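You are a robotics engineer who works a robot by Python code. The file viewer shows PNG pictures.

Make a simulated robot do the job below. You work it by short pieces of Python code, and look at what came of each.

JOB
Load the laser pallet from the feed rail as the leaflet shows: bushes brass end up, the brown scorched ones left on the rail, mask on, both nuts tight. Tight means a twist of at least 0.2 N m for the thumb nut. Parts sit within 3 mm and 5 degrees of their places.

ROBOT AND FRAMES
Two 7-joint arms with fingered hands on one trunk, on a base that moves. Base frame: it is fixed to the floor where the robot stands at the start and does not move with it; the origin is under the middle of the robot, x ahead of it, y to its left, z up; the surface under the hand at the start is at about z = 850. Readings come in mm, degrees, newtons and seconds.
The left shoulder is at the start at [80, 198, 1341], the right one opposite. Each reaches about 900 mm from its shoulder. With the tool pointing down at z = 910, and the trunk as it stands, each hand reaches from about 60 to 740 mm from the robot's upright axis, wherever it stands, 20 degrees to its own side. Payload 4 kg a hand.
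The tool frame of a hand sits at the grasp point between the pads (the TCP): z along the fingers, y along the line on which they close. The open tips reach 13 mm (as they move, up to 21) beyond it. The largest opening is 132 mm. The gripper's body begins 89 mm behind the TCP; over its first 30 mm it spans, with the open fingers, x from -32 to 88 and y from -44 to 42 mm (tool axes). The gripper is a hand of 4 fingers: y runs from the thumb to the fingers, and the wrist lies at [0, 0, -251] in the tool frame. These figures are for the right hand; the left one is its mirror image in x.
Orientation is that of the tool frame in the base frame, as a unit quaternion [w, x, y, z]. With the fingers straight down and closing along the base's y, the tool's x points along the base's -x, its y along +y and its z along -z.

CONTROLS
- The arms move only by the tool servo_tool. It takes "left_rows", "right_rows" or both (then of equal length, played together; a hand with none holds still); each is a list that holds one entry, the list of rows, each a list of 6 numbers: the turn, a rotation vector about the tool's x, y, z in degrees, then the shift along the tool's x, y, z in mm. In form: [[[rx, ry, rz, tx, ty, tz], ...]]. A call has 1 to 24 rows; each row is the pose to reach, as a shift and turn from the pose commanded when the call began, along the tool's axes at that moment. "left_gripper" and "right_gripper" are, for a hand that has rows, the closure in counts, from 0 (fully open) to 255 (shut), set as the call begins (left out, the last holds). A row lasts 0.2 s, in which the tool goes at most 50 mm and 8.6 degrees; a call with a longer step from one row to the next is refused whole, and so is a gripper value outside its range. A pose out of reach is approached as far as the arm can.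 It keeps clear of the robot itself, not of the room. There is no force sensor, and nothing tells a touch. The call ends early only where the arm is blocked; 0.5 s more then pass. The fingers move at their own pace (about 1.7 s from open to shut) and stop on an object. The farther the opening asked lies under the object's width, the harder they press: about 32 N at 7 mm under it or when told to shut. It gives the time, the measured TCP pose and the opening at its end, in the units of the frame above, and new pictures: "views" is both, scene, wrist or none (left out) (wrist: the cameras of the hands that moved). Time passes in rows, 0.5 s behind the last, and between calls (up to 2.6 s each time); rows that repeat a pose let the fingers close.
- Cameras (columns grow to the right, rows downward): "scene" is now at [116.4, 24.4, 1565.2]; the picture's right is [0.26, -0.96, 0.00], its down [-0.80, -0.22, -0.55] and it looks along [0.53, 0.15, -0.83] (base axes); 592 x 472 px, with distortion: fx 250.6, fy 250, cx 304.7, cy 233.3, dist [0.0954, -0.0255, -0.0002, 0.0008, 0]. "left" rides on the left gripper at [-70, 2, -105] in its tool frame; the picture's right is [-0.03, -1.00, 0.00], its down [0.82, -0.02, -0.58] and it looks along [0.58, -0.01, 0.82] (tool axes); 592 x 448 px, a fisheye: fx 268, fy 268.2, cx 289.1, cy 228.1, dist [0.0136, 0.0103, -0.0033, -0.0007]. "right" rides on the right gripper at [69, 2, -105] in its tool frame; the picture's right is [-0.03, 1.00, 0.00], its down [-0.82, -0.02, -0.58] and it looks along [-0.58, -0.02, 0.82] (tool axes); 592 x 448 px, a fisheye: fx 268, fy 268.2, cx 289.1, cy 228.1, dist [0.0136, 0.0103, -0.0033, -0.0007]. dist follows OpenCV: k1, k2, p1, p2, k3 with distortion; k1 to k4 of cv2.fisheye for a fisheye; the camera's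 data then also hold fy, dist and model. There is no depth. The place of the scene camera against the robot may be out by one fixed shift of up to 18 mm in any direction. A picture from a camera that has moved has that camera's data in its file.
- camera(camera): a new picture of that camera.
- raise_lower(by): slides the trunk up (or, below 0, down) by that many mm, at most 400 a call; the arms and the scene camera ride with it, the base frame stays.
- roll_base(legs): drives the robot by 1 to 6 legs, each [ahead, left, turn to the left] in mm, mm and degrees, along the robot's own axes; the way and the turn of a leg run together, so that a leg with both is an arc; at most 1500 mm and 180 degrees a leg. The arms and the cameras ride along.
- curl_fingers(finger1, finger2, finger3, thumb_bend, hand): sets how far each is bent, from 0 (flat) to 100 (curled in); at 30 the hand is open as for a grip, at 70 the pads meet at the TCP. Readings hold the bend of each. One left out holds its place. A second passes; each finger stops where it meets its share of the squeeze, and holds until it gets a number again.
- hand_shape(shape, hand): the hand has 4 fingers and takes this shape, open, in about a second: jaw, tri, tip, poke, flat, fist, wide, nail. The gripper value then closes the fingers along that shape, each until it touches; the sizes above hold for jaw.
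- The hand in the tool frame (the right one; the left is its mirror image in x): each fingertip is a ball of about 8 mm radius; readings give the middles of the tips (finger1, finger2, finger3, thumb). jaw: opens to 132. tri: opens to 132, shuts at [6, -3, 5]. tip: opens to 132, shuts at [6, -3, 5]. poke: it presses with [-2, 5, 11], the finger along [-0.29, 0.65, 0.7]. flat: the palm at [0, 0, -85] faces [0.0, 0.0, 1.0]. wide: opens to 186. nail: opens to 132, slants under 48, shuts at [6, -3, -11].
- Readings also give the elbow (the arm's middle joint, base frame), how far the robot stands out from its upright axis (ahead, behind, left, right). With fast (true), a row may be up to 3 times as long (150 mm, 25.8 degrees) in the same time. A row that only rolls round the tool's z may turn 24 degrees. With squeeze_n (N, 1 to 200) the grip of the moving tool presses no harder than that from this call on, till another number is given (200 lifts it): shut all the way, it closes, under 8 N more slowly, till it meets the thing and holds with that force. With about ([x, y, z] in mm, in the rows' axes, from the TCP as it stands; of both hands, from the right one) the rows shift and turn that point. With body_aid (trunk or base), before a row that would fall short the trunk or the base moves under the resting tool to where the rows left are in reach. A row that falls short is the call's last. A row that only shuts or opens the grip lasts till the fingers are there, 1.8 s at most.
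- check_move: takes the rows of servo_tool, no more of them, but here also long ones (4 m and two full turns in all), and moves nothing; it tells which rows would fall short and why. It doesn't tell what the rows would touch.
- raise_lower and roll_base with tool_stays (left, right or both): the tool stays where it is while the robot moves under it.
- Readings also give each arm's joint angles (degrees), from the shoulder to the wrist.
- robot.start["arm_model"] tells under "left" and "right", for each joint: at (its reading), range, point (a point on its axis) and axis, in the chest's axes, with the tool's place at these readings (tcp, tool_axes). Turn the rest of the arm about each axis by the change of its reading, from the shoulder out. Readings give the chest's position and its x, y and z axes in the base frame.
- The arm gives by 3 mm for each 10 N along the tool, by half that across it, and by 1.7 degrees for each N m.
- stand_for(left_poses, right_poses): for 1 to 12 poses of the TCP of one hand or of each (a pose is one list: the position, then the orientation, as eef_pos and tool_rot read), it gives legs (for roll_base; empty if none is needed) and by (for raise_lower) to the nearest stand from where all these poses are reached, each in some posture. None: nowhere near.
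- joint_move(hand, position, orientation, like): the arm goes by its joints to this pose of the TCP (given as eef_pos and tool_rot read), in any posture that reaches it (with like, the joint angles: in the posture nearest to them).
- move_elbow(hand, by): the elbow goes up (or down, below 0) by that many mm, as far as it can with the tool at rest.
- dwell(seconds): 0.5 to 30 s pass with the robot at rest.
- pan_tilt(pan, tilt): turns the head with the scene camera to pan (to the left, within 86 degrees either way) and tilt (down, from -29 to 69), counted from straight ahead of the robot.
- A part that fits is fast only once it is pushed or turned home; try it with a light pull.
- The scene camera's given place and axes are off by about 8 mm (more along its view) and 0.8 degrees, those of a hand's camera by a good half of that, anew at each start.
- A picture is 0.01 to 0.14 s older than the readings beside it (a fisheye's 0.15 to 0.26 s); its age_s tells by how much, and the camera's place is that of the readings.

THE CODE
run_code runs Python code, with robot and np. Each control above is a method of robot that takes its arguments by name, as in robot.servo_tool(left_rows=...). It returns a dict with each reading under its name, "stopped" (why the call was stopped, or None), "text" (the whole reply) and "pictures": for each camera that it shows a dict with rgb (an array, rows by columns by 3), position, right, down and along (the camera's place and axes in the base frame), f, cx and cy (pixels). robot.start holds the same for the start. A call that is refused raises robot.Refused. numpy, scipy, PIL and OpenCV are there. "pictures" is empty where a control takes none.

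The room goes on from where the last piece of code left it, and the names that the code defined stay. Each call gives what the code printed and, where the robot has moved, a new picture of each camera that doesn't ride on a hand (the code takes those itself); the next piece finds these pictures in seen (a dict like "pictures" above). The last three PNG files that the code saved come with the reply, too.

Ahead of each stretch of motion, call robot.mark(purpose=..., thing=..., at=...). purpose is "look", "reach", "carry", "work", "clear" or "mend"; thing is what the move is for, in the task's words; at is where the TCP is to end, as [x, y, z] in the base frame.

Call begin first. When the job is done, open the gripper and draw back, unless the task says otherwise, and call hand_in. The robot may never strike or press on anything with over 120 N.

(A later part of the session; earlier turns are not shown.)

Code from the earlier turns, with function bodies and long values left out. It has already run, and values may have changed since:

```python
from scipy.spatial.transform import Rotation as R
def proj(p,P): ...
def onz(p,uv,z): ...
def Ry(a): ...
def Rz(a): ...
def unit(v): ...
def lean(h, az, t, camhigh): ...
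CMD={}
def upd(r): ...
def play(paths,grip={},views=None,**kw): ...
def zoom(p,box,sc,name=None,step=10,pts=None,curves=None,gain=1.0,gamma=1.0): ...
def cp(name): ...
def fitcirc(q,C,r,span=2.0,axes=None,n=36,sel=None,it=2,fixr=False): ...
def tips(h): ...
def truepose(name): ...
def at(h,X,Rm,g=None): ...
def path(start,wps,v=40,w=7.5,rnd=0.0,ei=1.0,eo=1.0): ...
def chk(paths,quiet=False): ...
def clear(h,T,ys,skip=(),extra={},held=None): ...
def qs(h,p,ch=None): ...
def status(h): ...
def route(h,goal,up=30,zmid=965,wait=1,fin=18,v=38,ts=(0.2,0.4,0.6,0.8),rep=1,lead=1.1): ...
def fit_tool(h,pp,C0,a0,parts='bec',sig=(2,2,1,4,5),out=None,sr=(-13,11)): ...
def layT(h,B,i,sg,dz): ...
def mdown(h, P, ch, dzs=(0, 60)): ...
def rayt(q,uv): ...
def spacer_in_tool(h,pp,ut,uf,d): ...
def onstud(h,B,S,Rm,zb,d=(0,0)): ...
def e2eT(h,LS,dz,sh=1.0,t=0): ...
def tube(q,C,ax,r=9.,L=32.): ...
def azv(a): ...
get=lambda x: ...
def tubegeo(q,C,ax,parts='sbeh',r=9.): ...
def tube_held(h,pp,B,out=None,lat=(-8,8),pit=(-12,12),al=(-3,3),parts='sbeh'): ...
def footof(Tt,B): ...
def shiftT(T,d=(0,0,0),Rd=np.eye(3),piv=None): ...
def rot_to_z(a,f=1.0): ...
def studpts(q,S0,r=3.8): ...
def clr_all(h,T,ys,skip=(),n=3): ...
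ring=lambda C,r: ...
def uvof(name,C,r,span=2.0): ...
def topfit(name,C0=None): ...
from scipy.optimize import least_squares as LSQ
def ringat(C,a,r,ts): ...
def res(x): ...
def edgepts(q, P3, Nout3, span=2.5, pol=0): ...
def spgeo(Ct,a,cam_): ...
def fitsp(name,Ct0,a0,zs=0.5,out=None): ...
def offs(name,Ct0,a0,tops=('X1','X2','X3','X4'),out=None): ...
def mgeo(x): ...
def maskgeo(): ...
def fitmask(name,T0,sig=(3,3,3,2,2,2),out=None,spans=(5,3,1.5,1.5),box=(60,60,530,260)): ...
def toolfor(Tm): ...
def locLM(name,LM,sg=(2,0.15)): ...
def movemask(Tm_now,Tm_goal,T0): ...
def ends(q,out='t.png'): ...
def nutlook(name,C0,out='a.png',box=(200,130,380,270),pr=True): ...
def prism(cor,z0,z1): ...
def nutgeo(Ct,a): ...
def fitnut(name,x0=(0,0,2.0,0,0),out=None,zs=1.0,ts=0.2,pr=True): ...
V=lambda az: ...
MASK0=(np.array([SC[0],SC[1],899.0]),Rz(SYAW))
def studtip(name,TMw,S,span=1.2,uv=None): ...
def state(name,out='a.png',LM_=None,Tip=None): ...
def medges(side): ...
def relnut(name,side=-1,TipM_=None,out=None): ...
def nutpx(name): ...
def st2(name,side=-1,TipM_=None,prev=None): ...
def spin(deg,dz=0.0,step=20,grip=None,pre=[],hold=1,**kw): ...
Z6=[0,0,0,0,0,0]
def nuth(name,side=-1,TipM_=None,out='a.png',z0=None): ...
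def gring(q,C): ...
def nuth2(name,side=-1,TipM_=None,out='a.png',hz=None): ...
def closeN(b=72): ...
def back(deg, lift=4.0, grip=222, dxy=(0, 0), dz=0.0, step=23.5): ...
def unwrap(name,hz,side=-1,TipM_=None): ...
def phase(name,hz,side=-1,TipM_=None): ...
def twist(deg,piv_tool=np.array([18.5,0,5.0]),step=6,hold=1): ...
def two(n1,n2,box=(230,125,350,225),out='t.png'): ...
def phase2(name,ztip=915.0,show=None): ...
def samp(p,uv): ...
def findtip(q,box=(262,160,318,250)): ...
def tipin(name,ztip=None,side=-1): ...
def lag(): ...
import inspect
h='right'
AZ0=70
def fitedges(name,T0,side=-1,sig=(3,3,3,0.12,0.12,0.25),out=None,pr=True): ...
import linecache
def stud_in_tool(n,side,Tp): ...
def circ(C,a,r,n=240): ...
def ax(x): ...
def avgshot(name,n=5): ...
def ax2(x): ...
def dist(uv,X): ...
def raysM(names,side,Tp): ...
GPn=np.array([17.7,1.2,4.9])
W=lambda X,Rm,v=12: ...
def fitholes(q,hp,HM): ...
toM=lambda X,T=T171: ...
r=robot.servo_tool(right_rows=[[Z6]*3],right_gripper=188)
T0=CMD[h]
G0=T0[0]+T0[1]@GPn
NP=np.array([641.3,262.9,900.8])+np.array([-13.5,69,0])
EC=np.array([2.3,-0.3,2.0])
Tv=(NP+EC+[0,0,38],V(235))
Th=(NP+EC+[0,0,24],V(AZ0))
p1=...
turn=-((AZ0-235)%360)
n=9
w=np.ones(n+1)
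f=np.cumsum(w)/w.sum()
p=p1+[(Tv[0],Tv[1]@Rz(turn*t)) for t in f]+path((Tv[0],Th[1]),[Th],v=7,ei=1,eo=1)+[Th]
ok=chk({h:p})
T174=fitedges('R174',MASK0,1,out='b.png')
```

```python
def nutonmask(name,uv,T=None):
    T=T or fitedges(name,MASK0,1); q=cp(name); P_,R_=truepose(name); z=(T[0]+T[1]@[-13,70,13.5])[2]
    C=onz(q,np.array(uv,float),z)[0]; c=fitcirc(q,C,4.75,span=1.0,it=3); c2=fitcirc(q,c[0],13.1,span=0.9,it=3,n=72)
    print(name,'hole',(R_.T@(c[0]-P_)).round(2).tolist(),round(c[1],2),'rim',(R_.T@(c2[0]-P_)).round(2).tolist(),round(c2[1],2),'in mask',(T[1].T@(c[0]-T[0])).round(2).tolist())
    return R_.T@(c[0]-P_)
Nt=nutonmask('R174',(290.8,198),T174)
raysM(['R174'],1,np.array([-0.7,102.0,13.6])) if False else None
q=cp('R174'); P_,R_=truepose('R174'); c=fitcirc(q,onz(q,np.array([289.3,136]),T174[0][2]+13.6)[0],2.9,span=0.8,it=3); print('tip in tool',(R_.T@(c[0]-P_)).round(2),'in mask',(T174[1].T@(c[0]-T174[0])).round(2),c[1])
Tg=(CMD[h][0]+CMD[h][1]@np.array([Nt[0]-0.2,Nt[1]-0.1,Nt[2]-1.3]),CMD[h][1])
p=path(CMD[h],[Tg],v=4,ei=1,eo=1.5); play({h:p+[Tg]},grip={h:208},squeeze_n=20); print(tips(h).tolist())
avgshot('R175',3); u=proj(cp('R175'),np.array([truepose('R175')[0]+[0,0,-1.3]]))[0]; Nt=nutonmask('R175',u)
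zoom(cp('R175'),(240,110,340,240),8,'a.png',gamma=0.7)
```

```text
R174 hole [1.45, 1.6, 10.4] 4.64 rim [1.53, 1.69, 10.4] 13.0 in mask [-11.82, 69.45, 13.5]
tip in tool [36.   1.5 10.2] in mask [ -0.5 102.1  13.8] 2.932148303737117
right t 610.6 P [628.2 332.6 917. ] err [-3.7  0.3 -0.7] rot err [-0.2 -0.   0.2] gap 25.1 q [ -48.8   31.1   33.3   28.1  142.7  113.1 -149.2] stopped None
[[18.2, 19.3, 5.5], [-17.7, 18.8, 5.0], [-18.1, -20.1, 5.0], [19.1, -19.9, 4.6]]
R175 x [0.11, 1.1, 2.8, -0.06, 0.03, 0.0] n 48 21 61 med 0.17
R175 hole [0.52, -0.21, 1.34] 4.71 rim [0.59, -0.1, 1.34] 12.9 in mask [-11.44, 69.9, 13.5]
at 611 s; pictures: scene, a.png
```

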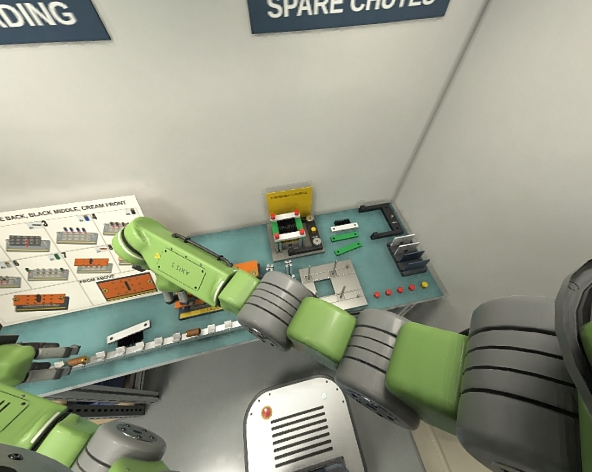

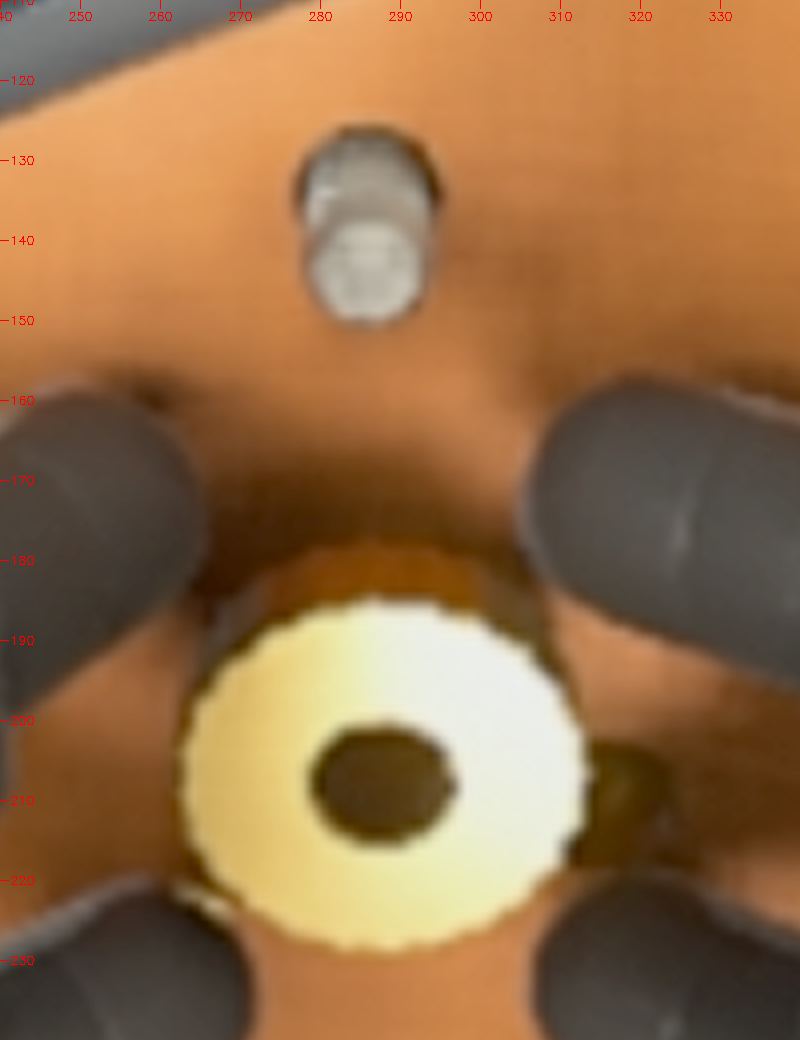

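```python
closeN(72); status(h); print(tips(h).tolist()); avgshot('R176',4)
Nt=nutonmask('R176',onz.__call__ and proj(cp('R176'),np.array([truepose('R176')[0]+[0,0,-1.3]]))[0])
print(nutpx('R175'),nutpx('R176')); two('R175','R176',box=(245,165,335,250))
```

```text
right t 611.9 P [628.2 332.6 917.1] err [-3.7  0.3 -0.6] rot err [-0.1 -0.1  0.2] gap 0.2 q [ -48.8   31.1   33.4   28.1  142.7  113.2 -149.2] stopped None
[[17.8, 7.4, 3.6], [-18.7, 6.0, 4.5], [-18.6, -7.9, 3.8], [19.7, -5.6, 4.0]]
R176 x [0.21, 1.13, 2.82, -0.05, 0.03, 0.02] n 46 24 61 med 0.16
R176 hole [1.08, 0.62, 1.46] 4.64 rim [0.91, 0.73, 1.46] 12.8 in mask [-10.56, 70.08, 13.5]
([0.78, -0.2, 0.9], 4.68, [0.89, -0.15, 0.9], 12.87) ([1.43, 0.63, 0.9], 4.63, [1.21, 1.18, 0.9], 12.41)
at 612 s; pictures: scene, t.png
```

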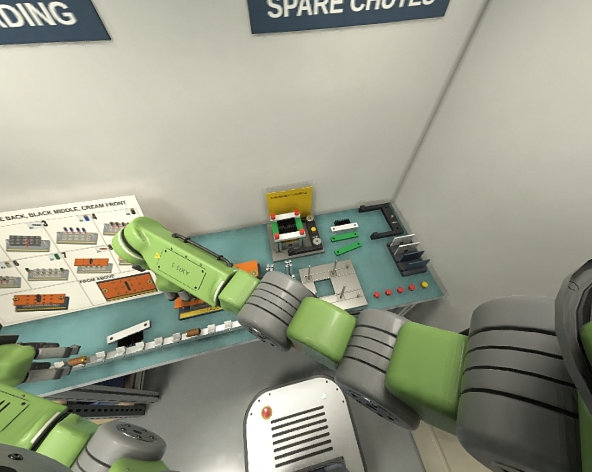

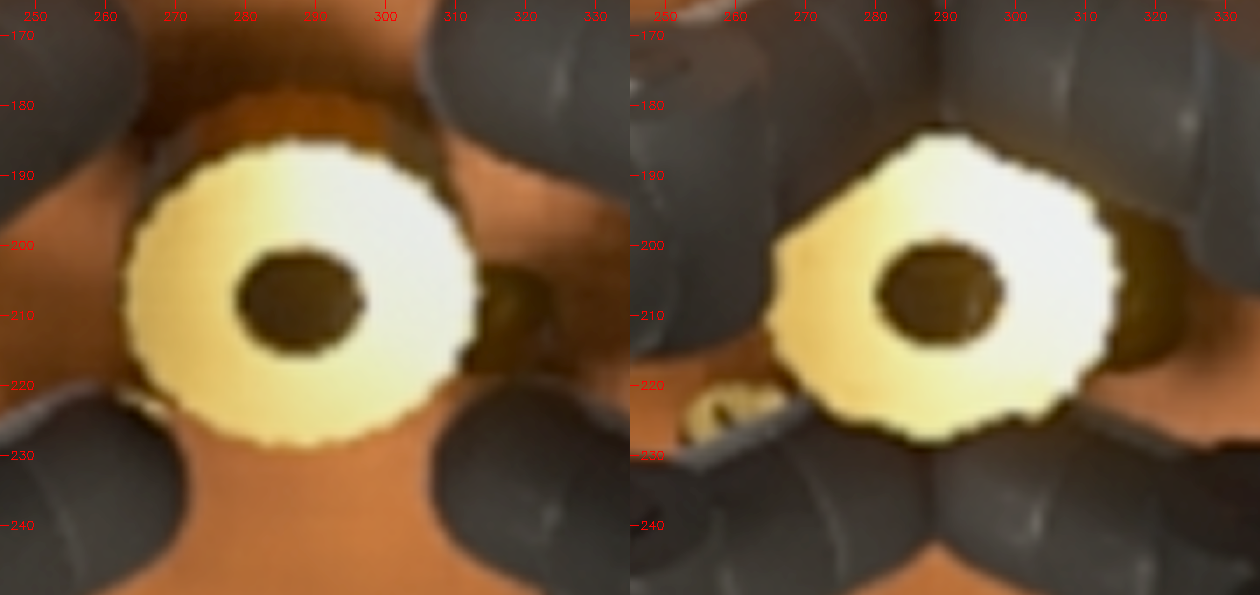

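```python
T0=CMD[h]; T1=(T0[0]+T0[1]@np.array([0.3,0.3,2.3]),T0[1])
play({h:[T0,T0,((T0[0]+T1[0])/2,T0[1]),T1,T1]},grip={h:224})
avgshot('R177',3); Nt=nutonmask('R177',proj(cp('R177'),np.array([truepose('R177')[0]+[0,0,0.5]]))[0]); print(nutpx('R177'),tips(h).tolist())
if -1.6<Nt[2]<0.3:
    closeN(72); status(h); print(tips(h).tolist()); avgshot('R178',4)
    Nt=nutonmask('R178',proj(cp('R178'),np.array([truepose('R178')[0]+[0,0,0.5]]))[0]); print(nutpx('R178')); two('R155','R178',box=(245,165,335,250))
```

```text
right t 613.7 P [628.5 331.8 914.5] err [-3.8 -0.6 -0.9] rot err [-0.1 -0.1  0.2] gap 16.5 q [ -48.8   31.2   32.9   28.2  143.1  112.6 -148.9] stopped None
R177 x [0.53, -0.1, 2.32, -0.05, 0.02, 0.04] n 46 21 61 med 0.15
R177 hole [0.72, 0.66, -0.58] 4.67 rim [0.77, 0.77, -0.58] 12.94 in mask [-10.35, 69.97, 13.5]
([-0.19, 0.68, 0.9], 4.72, [-0.19, 0.92, 0.9], 13.01) [[17.9, 15.9, 4.9], [-18.3, 16.6, 4.7], [-17.9, -15.5, 5.1], [18.9, -16.2, 4.3]]
right t 614.7 P [628.7 331.8 913.9] err [-3.6 -0.6 -1.5] rot err [-0.1 -0.1  0.2] gap 0.3 q [ -48.8   31.2   32.8   28.1  143.   112.5 -148.9] stopped None
[[18.0, 10.2, 4.3], [-17.7, 5.9, 4.0], [-18.1, -6.9, 4.2], [18.8, -4.1, 4.4]]
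R178 x [-0.3, 0.72, 1.61, -0.05, 0.02, 0.06] n 43 24 61 med 0.18
R178 hole [0.95, 0.55, -1.21] 4.73 rim [0.97, 0.79, -1.21] 12.97 in mask [-10.52, 69.57, 13.5]
([-0.34, 0.54, 0.9], 4.82, [-0.27, 0.79, 0.9], 13.23)
at 615 s; pictures: scene, t.png
```

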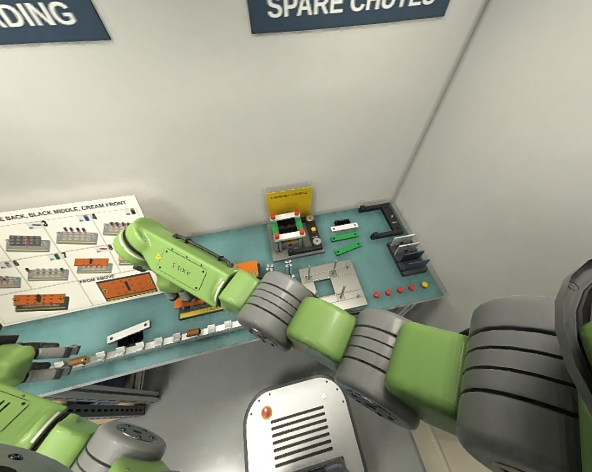

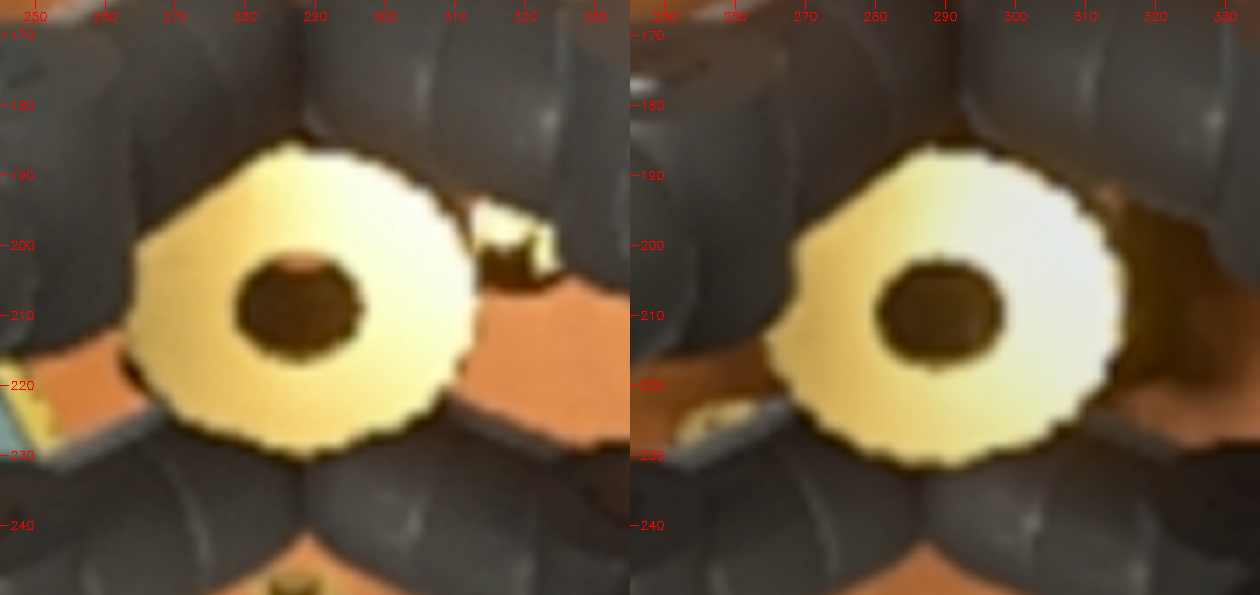

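```python
robot.mark(purpose='carry',thing='second thumb nut',at=[640.0,364.5,922.0])
T0=CMD[h]; p=path(T0,[(T0[0]+[0,0,7],T0[1])],v=2.5,ei=1,eo=1); play({h:p+[p[-1]]}); print(tips(h).tolist()); avgshot('R179',4); print(nutpx('R179')); two('R178','R179',box=(245,165,335,250))
fitedges_old=fitedges
src=inspect.getsource(fitedges).replace("def fitedges(","def fitedges2(").replace("x=np.zeros(6)\n","x=np.zeros(6)\n    cm_=T0[1].T@(q['position']-T0[0]); MP_=MP_.copy(); MP_[((cm_-MP_)*MN_).sum(1)>0,2]=-THK\n",1)
fn='<fe4>'; linecache.cache[fn]=(len(src),None,src.splitlines(True),fn); exec(compile(src,fn,'exec'),globals())
for THK in (0,3,4.2):
    print('THK',THK)
    for n in ('R155','R167','R168','R170','R174','R175','R177','R178','R179'):
        T=fitedges2(n,MASK0,1,pr=False); q=cp(n); c=fitcirc(q,T[0]+T[1]@[-0.6,101.8,13.6],2.95,span=1.2,it=4); print('  ',n,(T[1].T@(c[0]-T[0])).round(2).tolist(),round(c[1],2),(T[0]-MASK0[0]).round(1))
```

```text
right t 616.0 P [629.8 331.8 921.2] err [-2.5 -0.6 -1.2] rot err [-0.2 -0.   0.2] gap 0.3 q [ -48.7   31.1   34.    28.   142.3  113.9 -149.7] stopped None
[[18.0, 10.3, 4.8], [-18.7, 7.5, 4.1], [-18.1, -6.9, 4.2], [18.8, -4.1, 4.4]]
([-0.2, 1.05, 0.9], 4.76, [-0.2, 1.15, 0.9], 13.2)
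THK 0
   R155 [-0.84, 102.06, 13.6] 2.92 [1.7 0.4 1.3]
   R167 [-0.74, 100.69, 13.6] 3.2 [1.8 2.3 2. ]
   R168 [-0.71, 101.97, 13.6] 3.07 [ 0.5 -0.4  1.6]
   R170 [0.66, 101.8, 13.6] 3.49 [ 0.4 -1.   3.5]
   R174 [-0.53, 102.04, 13.6] 2.94 [1.3 0.7 1.6]
   R175 [-0.07, 102.24, 13.6] 2.9 [0.1 1.1 2.9]
   R177 [-0.15, 102.06, 13.6] 2.86 [ 0.6 -0.1  2.4]
   R178 [-0.13, 102.13, 13.6] 2.96 [-0.2  0.7  1.7]
   R179 [0.06, 102.19, 13.6] 2.95 [0.4 1.3 4. ]
THK 3
   R155 [-0.79, 102.56, 13.6] 2.91 [ 1.7 -0.1  1.4]
   R167 [-0.8, 101.77, 13.6] 3.21 [1.7 1.1 1.8]
   R168 [-0.71, 101.97, 13.6] 3.07 [ 0.5 -0.4  1.6]
   R170 [0.66, 101.8, 13.6] 3.49 [ 0.4 -1.   3.5]
   R174 [-0.51, 102.48, 13.6] 2.93 [1.2 0.3 1.8]
   R175 [-0.04, 102.73, 13.6] 2.9 [0.1 0.6 3. ]
   R177 [-0.16, 102.53, 13.6] 2.87 [ 0.6 -0.6  2.5]
   R178 [-0.13, 102.65, 13.6] 2.97 [-0.2  0.2  1.7]
   R179 [0.08, 102.64, 13.6] 2.95 [0.4 0.9 4.1]
THK 4.2
   R155 [-0.78, 102.77, 13.6] 2.91 [ 1.6 -0.3  1.4]
   R167 [-0.83, 102.23, 13.6] 3.21 [1.7 0.6 1.7]
   R168 [-0.71, 101.97, 13.6] 3.07 [ 0.5 -0.4  1.6]
   R170 [0.66, 101.8, 13.6] 3.49 [ 0.4 -1.   3.5]
   R174 [-0.51, 102.67, 13.6] 2.93 [1.3 0.1 1.7]
   R175 [-0.03, 102.92, 13.6] 2.9 [0.2 0.4 3. ]
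   R177 [-0.14, 102.74, 13.6] 2.86 [ 0.6 -0.8  2.5]
   R178 [-0.14, 102.83, 13.6] 2.97 [-0.2  0.   1.7]
   R179 [0.07, 102.84, 13.6] 2.95 [0.4 0.7 4. ]
at 616 s; pictures: scene, t.png
```

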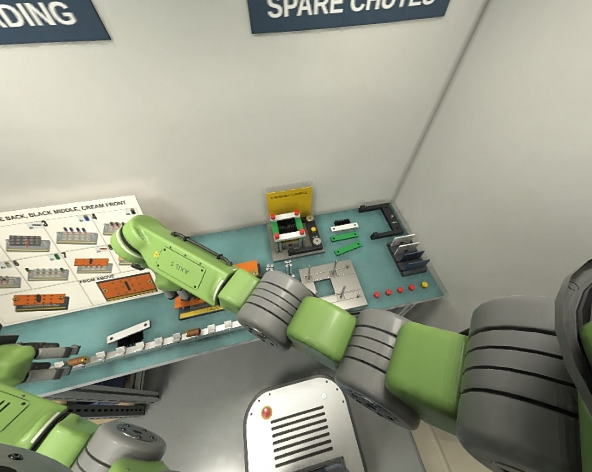

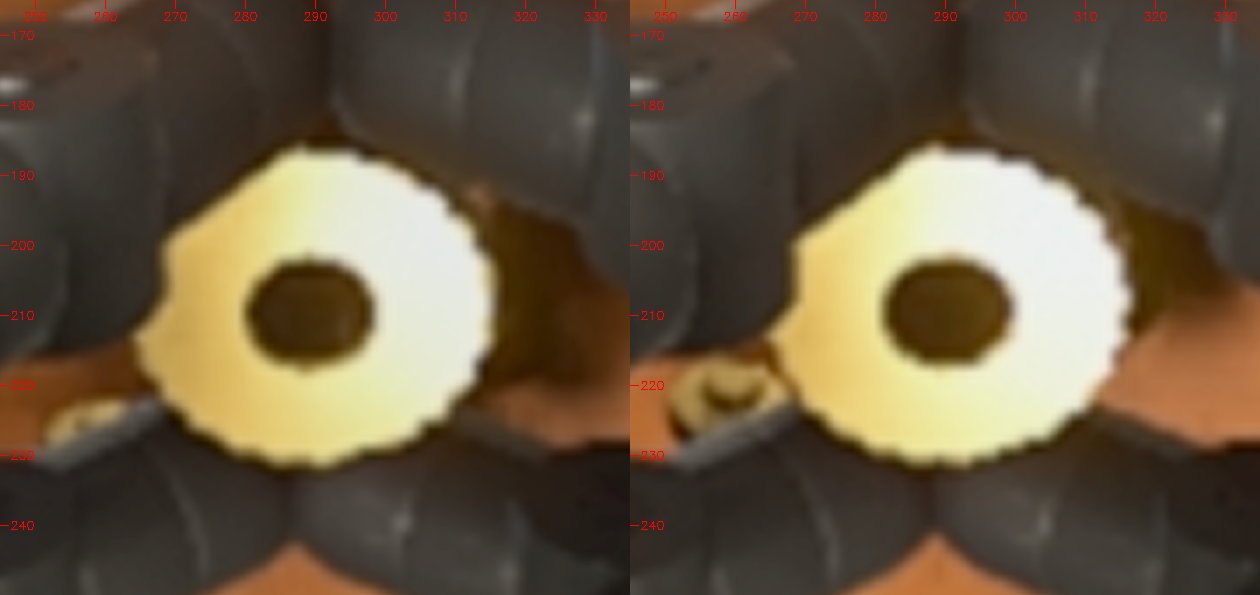

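```python
THK=4.2
def edgeobs(q,T,side,span):
    MP_,MN_=medges(side); cm_=T[1].T@(q['position']-T[0]); MP_=MP_.copy(); MP_[((cm_-MP_)*MN_).sum(1)>0,2]=-THK
    P3=T[0]+MP_@T[1].T; N3=MN_@T[1].T; uv=proj(q,P3); un=proj(q,P3+0.3*N3)-uv; un/=np.linalg.norm(un,axis=1)[:,None]+1e-12
    s=np.arange(-span-5,span+5.01,0.1); out=[]
    for k,(u,n) in enumerate(zip(uv,un)):
        if not(12<u[0]<580 and 12<u[1]<330 and np.hypot(u[0]-289,u[1]-228)<285): continue
        v=samp(q,u+s[:,None]*n).astype(float); isor=(v[:,0]>1.38*v[:,1])&(v[:,0]>72)&(v[:,0]>2*v[:,2])
        tr=np.where(isor[:-1]&~isor[1:]&(np.abs(s[:-1])<=span+1))[0]
        if len(tr)!=1: continue
        j=tr[0]
        if j<35 or j+35>=len(s): continue
        a=v[j-32]; b=v[j+28]; seg=v[j-15:j+35]
        yel=b[0]>b[1]+6 and b[1]>a[1]+15 and b[2]<0.6*b[1]
        if not yel and (seg[:,1].max()>max(a[1],v[j+34,1])+9 or not(b[0]<b[1]+6 and b.max()>30)): continue
        g=np.convolve(np.gradient(v[:,1],s) if yel else -np.gradient(v[:,0],s),np.ones(9)/9,'same')
        i=np.argmax(np.where(np.abs(s-s[j])<=1.8,g,-99))
        if g[i]>7 and abs(s[i])<span: out.append((MP_[k],n,u+s[i]*n,0 if MN_[k][0]<0 else 1 if MN_[k][0]>0 else 2))
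    return out
HOL=[(x,y) for x in (-34.5,0,34.5) for y in (54.2,20.3)]; RH=5.0
def holeobs(q,T,span):
    out=[]; s=np.arange(-span-3.5,span+3.51,0.1)
    for hi,(x,y) in enumerate(HOL):
        o=[]
        for t in np.radians(np.arange(0,360,15)):
            nn=np.array([np.cos(t),np.sin(t),0]); X=np.array([x,y,0])+RH*nn; u=proj(q,(T[0]+T[1]@X)[None])[0]; n=unit(proj(q,(T[0]+T[1]@(X+0.3*nn))[None])[0]-u)
            if not(12<u[0]<580 and 12<u[1]<335): continue
            v=samp(q,u+s[:,None]*n).astype(float); a=v[-8:].mean(0)
            if not(a[0]>1.38*a[1] and a[0]>100 and a[0]>2*a[2]): continue
            d=np.linalg.norm(v-a,axis=1); m=d[(s>-span-1.5)&(s<span)].max()
            if m<35: continue
            g=-np.convolve(np.gradient(d,s),np.ones(9)/9,'same'); c=np.where((np.abs(s)<=span)&(g>0.55*g[np.abs(s)<=span].max()))[0]
            if not len(c): continue
            i=c[-1]
            while i>0 and g[i-1]>g[i]: i-=1
            if abs(s[i])<span-0.1 and g[i]>12: o.append((X,n,u+s[i]*n,3+hi))
        if len(o)>=12: out+=o
    return out
def fitM(name,side=1,useh=True,out=None,pr=True,T0=None):
    T0=T0 or fitedges2(name,MASK0,side,pr=False); q=cp(name); piv=T0[0]+T0[1]@[0,103*side,0]; T0=(piv-MASK0[1]@[0,103*side,0],MASK0[1]); x=np.zeros(7)
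    def TT(x):
        Rd=R.from_rotvec(x[3:6],degrees=True).as_matrix(); return (piv+Rd@(T0[0]-piv)+x[:3],Rd@T0[1])
    for span in (3.5,2.2,1.8):
        ob=edgeobs(q,TT(x),side,span)+(holeobs(q,TT(x),span) if useh and side>0 else [])
        X=np.array([o[0] for o in ob]); N=np.array([o[1] for o in ob]); E=np.array([o[2] for o in ob]); K=np.array([o[3] for o in ob])
        def f(x):
            T=TT(x); return np.r_[(((proj(q,T[0]+X@T[1].T)-E)*N).sum(1)+x[6]*(K>=3))/0.4,x[:6]/np.array([5,5,5,0.12,0.12,0.25]),x[6]/2]
        s_=LSQ(f,x,loss='soft_l1'); x=s_.x
    T=TT(x); r=s_.fun[:-7]*0.4
    if pr: print(name,(T[0]-MASK0[0]).round(2).tolist(),x[3:].round(2).tolist(),{int(k):(int((K==k).sum()),round(float(np.median(r[K==k])),2)) for k in np.unique(K)},'med',np.median(np.abs(r)).round(2))
    if out: zoom(q,(170,60,410,340),4,out,step=40,pts=E)
    return T
for useh in (False,True):
    print('holes',useh)
    for n in ('R155','R167','R168','R174','R175','R177','R178','R179'):
        T=fitM(n,useh=useh,out='a.png' if n=='R178' else 'b.png' if n=='R167' else None); q=cp(n); P_,R_=truepose(n); c=fitcirc(q,T[0]+T[1]@[-0.6,102.4,13.6],2.95,span=1.2,it=4); print('     tip',(T[1].T@(c[0]-T[0])).round(2).tolist(),round(c[1],2),'mask z in tool',(P_[2]-(T[0]+T[1]@[0,85,0])[2]).round(2))
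```

```text
holes False
R155 [1.67, -0.3, 1.34] [-0.06, 0.02, -0.05, 0.0] {0: (53, 0.08), 1: (27, 0.0), 2: (62, 0.05)} med 0.2
     tip [-0.82, 102.77, 13.6] 2.91 mask z in tool 33.65
R167 [1.68, 0.57, 1.7] [-0.02, -0.01, -0.11, 0.0] {0: (40, 0.01), 1: (7, -0.01), 2: (7, -0.02)} med 0.14
     tip [-0.84, 102.22, 13.6] 3.21 mask z in tool 23.42
R168 [0.54, -0.37, 1.65] [-0.14, -0.04, -0.27, 0.0] {0: (33, 0.09), 1: (25, -0.0), 2: (37, 0.03)} med 0.13
     tip [-0.72, 101.96, 13.6] 3.08 mask z in tool 29.51
R174 [1.59, 0.12, 1.58] [-0.03, 0.02, 0.04, 0.0] {0: (20, -0.04), 1: (20, 0.01), 2: (61, 0.09)} med 0.11
     tip [-0.47, 102.71, 13.6] 2.93 mask z in tool 23.82
R175 [0.28, 0.48, 3.29] [-0.01, 0.02, 0.19, 0.0] {0: (5, -0.15), 1: (21, 0.02), 2: (61, 0.06)} med 0.17
     tip [0.15, 103.0, 13.6] 2.89 mask z in tool 14.4
R177 [0.74, -0.79, 2.48] [-0.04, 0.02, 0.14, 0.0] {0: (22, -0.07), 1: (21, 0.0), 2: (61, 0.0)} med 0.11
     tip [-0.11, 102.76, 13.6] 2.87 mask z in tool 12.87
R178 [-0.12, 0.04, 1.72] [-0.03, 0.03, 0.13, 0.0] {0: (22, 0.0), 1: (22, -0.02), 2: (61, 0.02)} med 0.18
     tip [-0.09, 102.84, 13.6] 2.97 mask z in tool 12.26
R179 [0.6, 0.68, 4.03] [-0.0, 0.0, 0.15, 0.0] {0: (3, -0.02), 1: (23, -0.0), 2: (62, 0.0)} med 0.11
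     tip [0.2, 102.9, 13.6] 2.95 mask z in tool 18.68
holes True
R155 [1.59, -0.28, 1.32] [-0.01, -0.02, -0.07, -0.48] {0: (54, 0.08), 1: (27, 0.0), 2: (62, 0.1), 4: (13, 0.09)} med 0.2
     tip [-0.77, 102.78, 13.6] 2.91 mask z in tool 33.59
R167 [1.63, 0.72, 1.91] [0.07, -0.05, -0.08, 0.41] {0: (40, 0.14), 1: (7, -0.07), 2: (7, 0.01), 3: (24, -0.0), 4: (24, 0.04), 5: (14, 0.01), 6: (24, -0.01)} med 0.19
     tip [-0.65, 102.29, 13.6] 3.2 mask z in tool 23.07
R168 [0.6, -0.35, 1.67] [-0.16, -0.01, -0.25, 1.15] {0: (33, 0.01), 1: (26, 0.04), 2: (37, 0.03), 3: (24, 0.07), 4: (24, 0.06), 5: (21, -0.15), 7: (18, -0.03)} med 0.18
     tip [-0.75, 101.94, 13.6] 3.07 mask z in tool 29.51
R174 [1.31, 0.13, 1.28] [0.11, -0.07, -0.11, 0.29] {0: (20, 0.03), 1: (20, -0.12), 2: (61, 0.18), 3: (15, -0.0), 4: (21, 0.12)} med 0.2
     tip [-0.42, 102.7, 13.6] 2.93 mask z in tool 23.93
R175 [0.36, 0.32, 1.91] [0.17, -0.01, 0.09, -0.12] {0: (4, -0.78), 1: (21, -0.09), 2: (61, 0.1), 4: (23, 0.09)} med 0.28
     tip [-0.23, 102.9, 13.6] 2.92 mask z in tool 15.52
R177 [0.34, -0.76, 1.24] [0.66, -0.02, -0.09, 0.31] {0: (24, -0.15), 1: (21, -0.13), 2: (61, 0.09), 4: (24, 0.06)} med 0.3
     tip [-0.11, 102.91, 13.59] 2.87 mask z in tool 13.07
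R178 [-0.36, 0.03, 0.85] [0.41, -0.02, -0.04, 0.17] {0: (20, -0.21), 1: (22, -0.1), 2: (61, 0.16), 4: (23, 0.08)} med 0.28
     tip [-0.14, 102.95, 13.6] 2.98 mask z in tool 12.47
R179 [0.7, 0.53, 2.8] [0.08, -0.03, 0.05, 0.05] {0: (5, -0.95), 1: (24, -0.07), 2: (62, 0.09), 4: (21, 0.11)} med 0.24
     tip [-0.2, 102.76, 13.6] 2.98 mask z in tool 19.8
at 616 s; pictures: b.png, a.png
```

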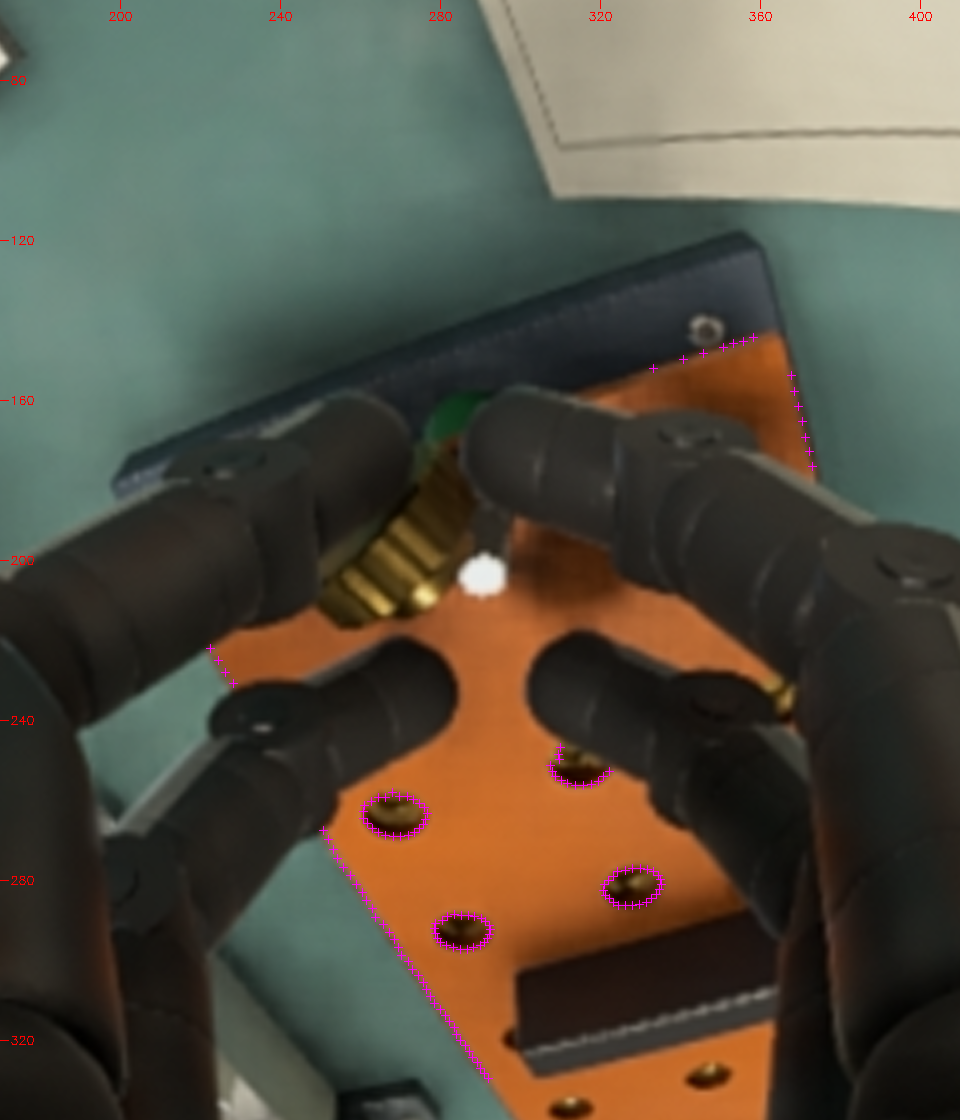

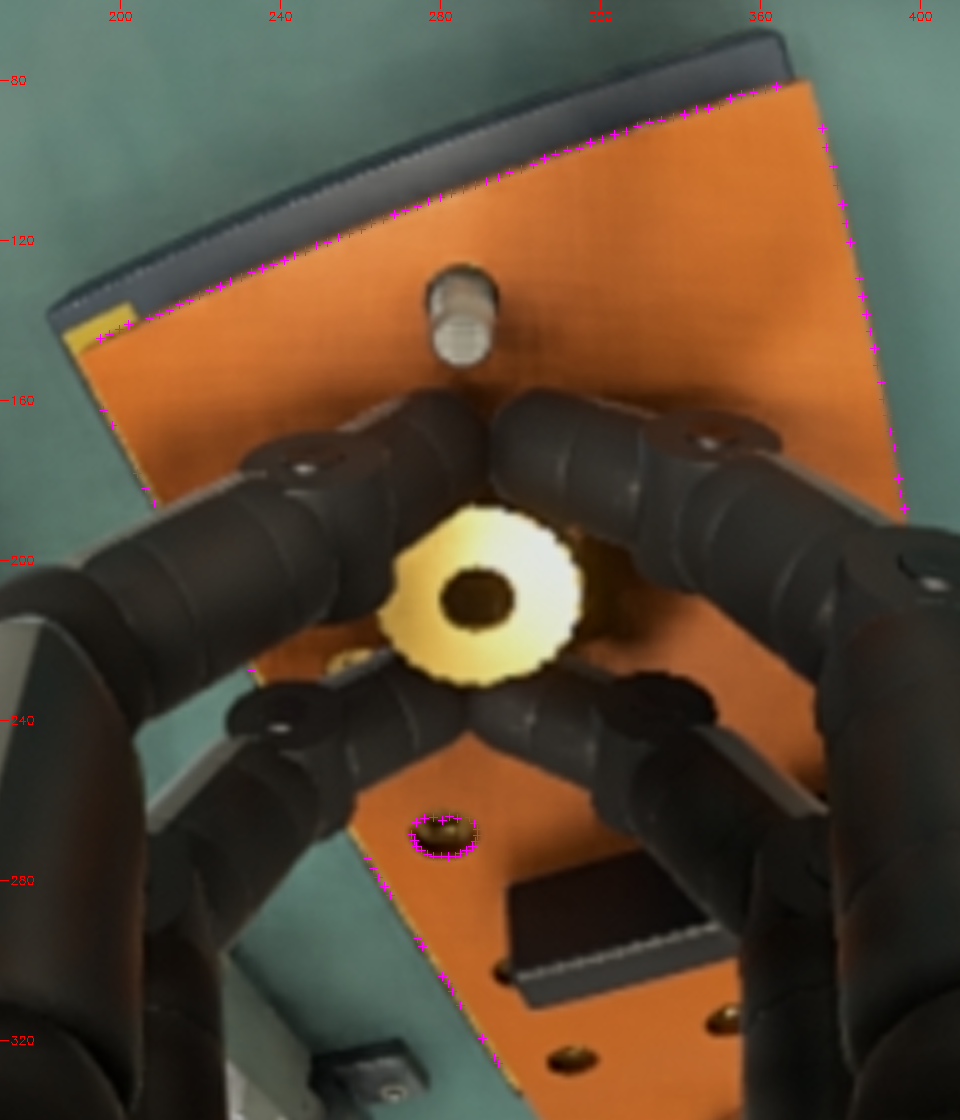

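```python
TipL=np.array([-0.75,102.25,13.6]); NB_in=np.array([0.2,1.05,13.9])
def rel3(name,pr=True,out=None):
    T=fitM(name,pr=pr,out=out); P_,R_=truepose(name); S=T[0]+T[1]@TipL; d=P_+R_@NB_in-S
    print('   nut bottom minus tip',d.round(2).tolist(),'in tool',(R_.T@d).round(2).tolist(),'reading',P_.round(1).tolist(),'hole',nutpx(name)[0],tips(h).tolist()); return d
P_,R_=truepose('R179'); q=cp('R179'); zt=P_[2]-20.4+13.6
S=fitcirc(q,onz(q,proj(q,np.array([fitM('R179',pr=False)[0]+MASK0[1]@[-0.2,102.8,13.6]]))[0],zt)[0],2.95,span=1.0,it=3)[0]
d=P_+R_@NB_in-S; print(d.round(2))
T0=CMD[h]; Tm=(T0[0]+[-d[0],-d[1],3.5-d[2]],T0[1])
p=path(T0,[(T0[0]+[-0.1*d[0],-0.1*d[1],4.5-d[2]],T0[1],5),Tm+(8,)],rnd=0.7,ei=1.2,eo=2.0); play({h:p+[Tm]*2})
avgshot('R180',4); d=rel3('R180',out='b.png'); two('R179','R180',box=(245,165,335,250))
```

```text
[ -9.1 -33.2  -7.1]
right t 618.3 P [639.2 365.4 932.8] err [-2.2 -0.3 -0.2] rot err [-0.2  0.1  0.2] gap 0.3 q [ -50.3   44.9   22.2   22.2  145.1  108.5 -145.3] stopped None
R180 [0.88, 0.57, 1.79] [0.08, 0.11, -0.19, 0.36] {0: (38, -0.11), 1: (8, -0.02), 2: (15, 0.04), 3: (13, -0.04), 4: (24, 0.01), 6: (13, 0.17), 7: (13, -0.09)} med 0.15
   nut bottom minus tip [-0.7, 0.84, 3.43] in tool [0.54, -0.95, -3.43] reading [638.8, 365.5, 931.9] hole [-0.17, 1.07, 0.9] [[18.0, 10.3, 4.8], [-18.7, 7.5, 4.1], [-18.1, -6.9, 4.2], [18.8, -4.1, 4.4]]
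at 618 s; pictures: scene, b.png, t.png
```

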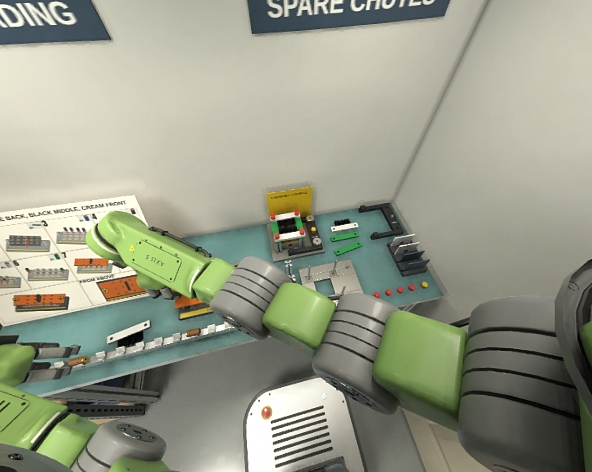

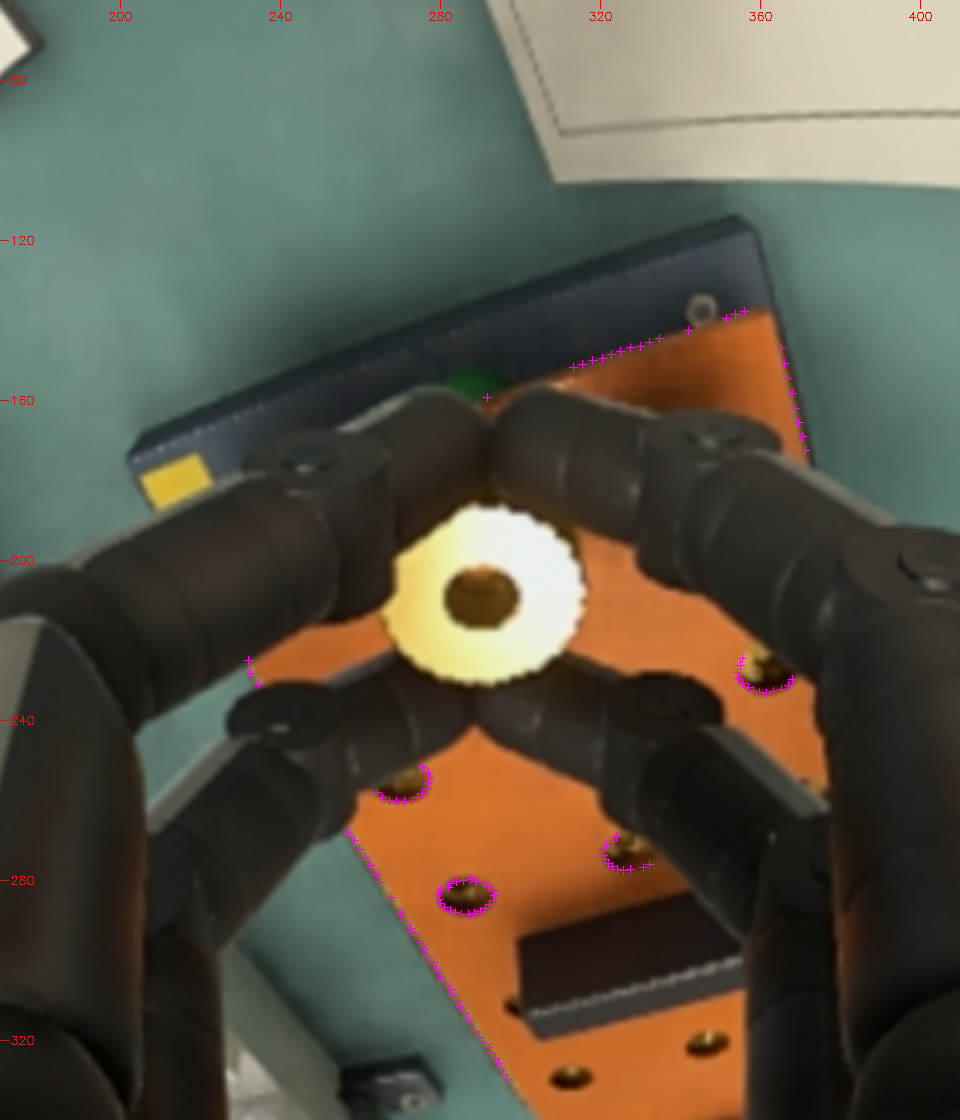

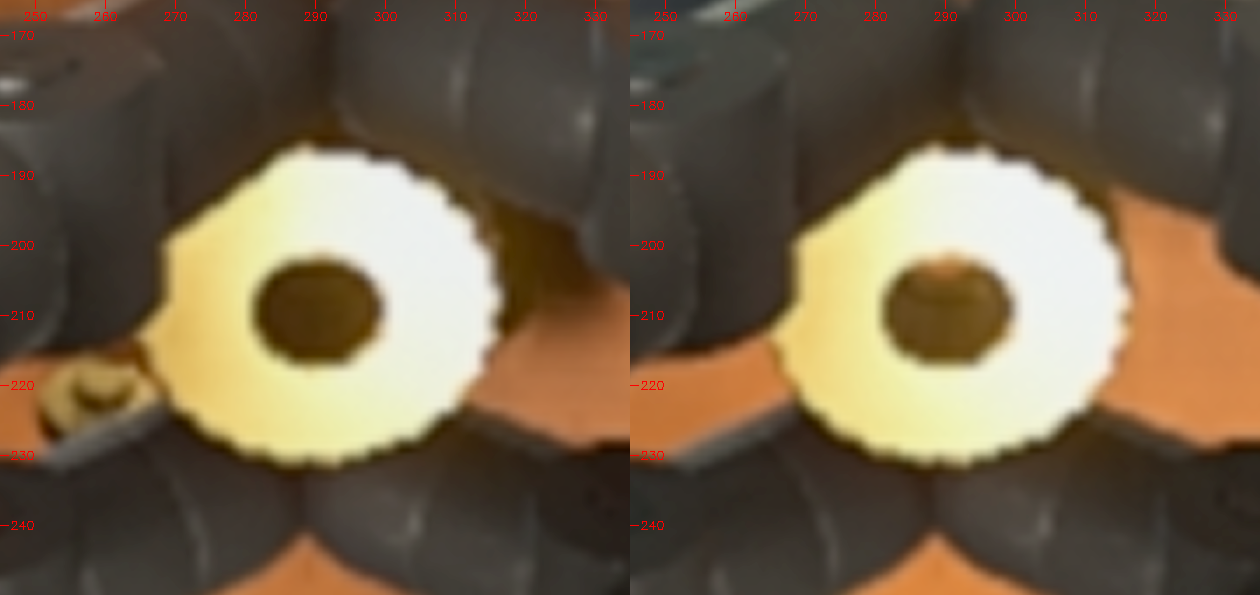

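```python
NB_in=np.array([-0.05,1.2,14.0])
p=path(CMD[h],[(CMD[h][0]+np.array([0.65,-0.35,-2.5]),CMD[h][1])],v=1.5,ei=0.5,eo=0.5); play({h:p+[p[-1]]})
avgshot('R181',4); d=rel3('R181'); two('R180','R181',box=(255,175,325,245))
```

```text
right t 619.2 P [637.7 365.  929. ] err [-4.4 -0.3 -1.5] rot err [-0.2 -0.   0.2] gap 0.3 q [ -50.2   44.9   21.9   22.2  145.3  108.1 -145.2] stopped None
R181 [-0.25, 0.51, 1.21] [0.04, 0.02, -0.08, 0.39] {0: (39, 0.03), 1: (8, -0.1), 2: (17, 0.07), 3: (12, 0.01), 4: (24, 0.08), 6: (14, -0.03), 7: (15, -0.04)} med 0.12
   nut bottom minus tip [0.04, -0.38, 1.15] in tool [-0.34, 0.17, -1.15] reading [638.1, 364.5, 929.0] hole [-0.19, 1.06, 0.9] [[18.0, 10.3, 4.8], [-18.7, 7.5, 4.1], [-18.1, -6.9, 4.2], [18.8, -4.1, 4.4]]
at 619 s; pictures: scene, t.png
```

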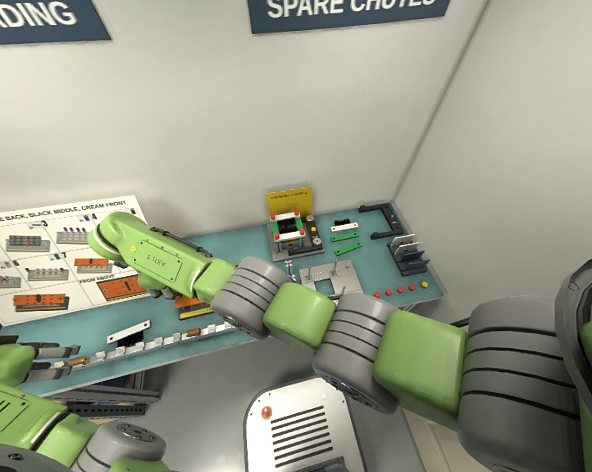

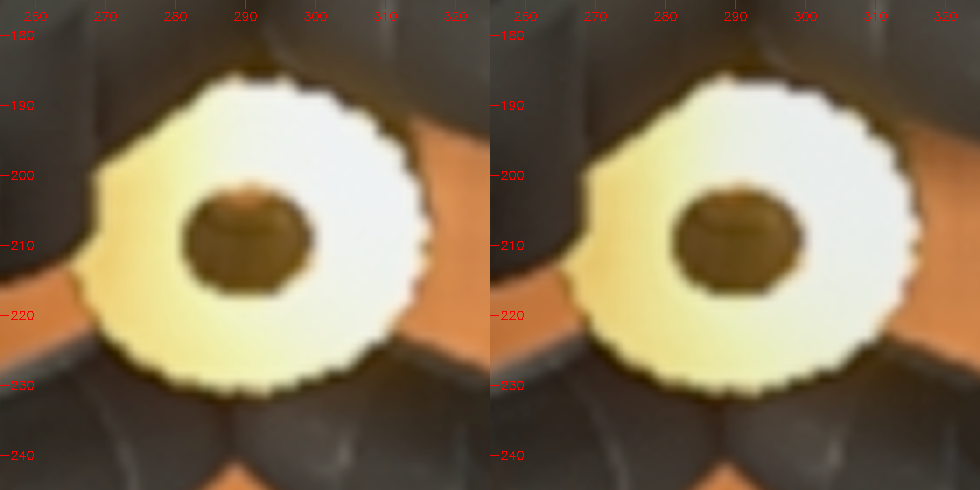

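```python
p=path(CMD[h],[(CMD[h][0]+np.array([0.15,0.4,-3.0]),CMD[h][1])],v=1.3,ei=0.5,eo=0.5); play({h:p+[p[-1]]})
avgshot('R182',4); d=rel3('R182'); two('R181','R182',box=(255,175,325,245))
```

```text
right t 620.4 P [638.2 363.7 924.7] err [-4.  -2.  -2.8] rot err [-0.2  0.1  0.2] gap 0.3 q [ -50.2   45.8   20.4   21.9  145.9  106.9 -144.6] stopped None
R182 [0.37, 0.2, 0.91] [0.14, 0.01, -0.03, 0.43] {0: (37, 0.09), 1: (7, -0.05), 2: (12, 0.08), 3: (15, -0.02), 4: (24, 0.02), 6: (18, 0.03), 7: (14, 0.07)} med 0.15
   nut bottom minus tip [0.3, -0.1, -3.25] in tool [0.02, 0.32, 3.25] reading [638.9, 364.5, 924.5] hole [-0.24, 1.08, 0.9] [[18.0, 10.3, 4.8], [-18.7, 7.5, 4.1], [-18.1, -6.9, 4.2], [18.8, -4.1, 4.4]]
at 620 s; pictures: scene, t.png
```

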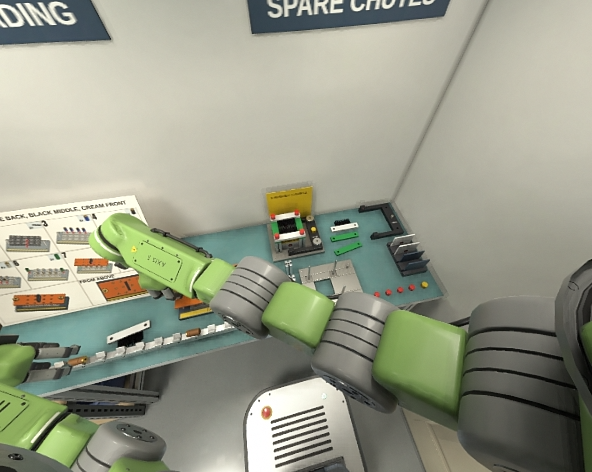

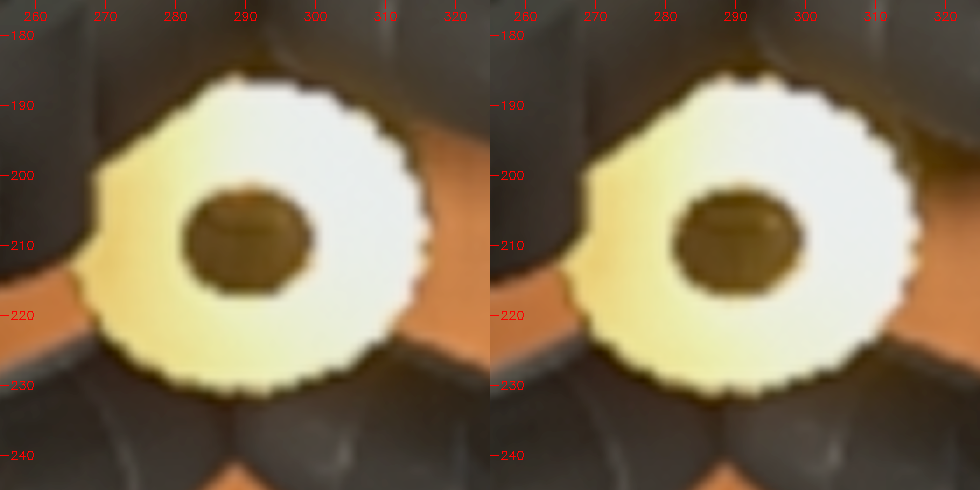

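```python
p=path(CMD[h],[(CMD[h][0]+np.array([0.2,0.1,-3.0]),CMD[h][1])],v=1.3,ei=0.5,eo=0.5); play({h:p+[p[-1]]})
avgshot('R183',4); d=rel3('R183'); two('R182','R183',box=(255,175,325,245))
```

```text
right t 621.6 P [639.1 365.5 923. ] err [-3.3 -0.3 -1.5] rot err [-0.2 -0.   0.2] gap 0.3 q [ -50.2   45.8   20.1   22.   146.1  106.5 -144.4] stopped None
R183 [0.97, 1.26, 1.53] [0.16, -0.03, 0.02, 0.42] {0: (35, 0.03), 1: (7, -0.04), 2: (11, 0.0), 3: (17, -0.07), 4: (24, -0.03), 6: (20, 0.06)} med 0.13
   nut bottom minus tip [0.4, 0.09, -5.97] in tool [0.24, 0.33, 5.97] reading [639.5, 365.7, 922.4] hole [-0.28, 0.83, 0.9] [[18.0, 10.3, 4.8], [-17.6, 5.5, 3.3], [-18.1, -6.9, 4.2], [18.8, -4.1, 4.4]]
at 622 s; pictures: scene, t.png
```

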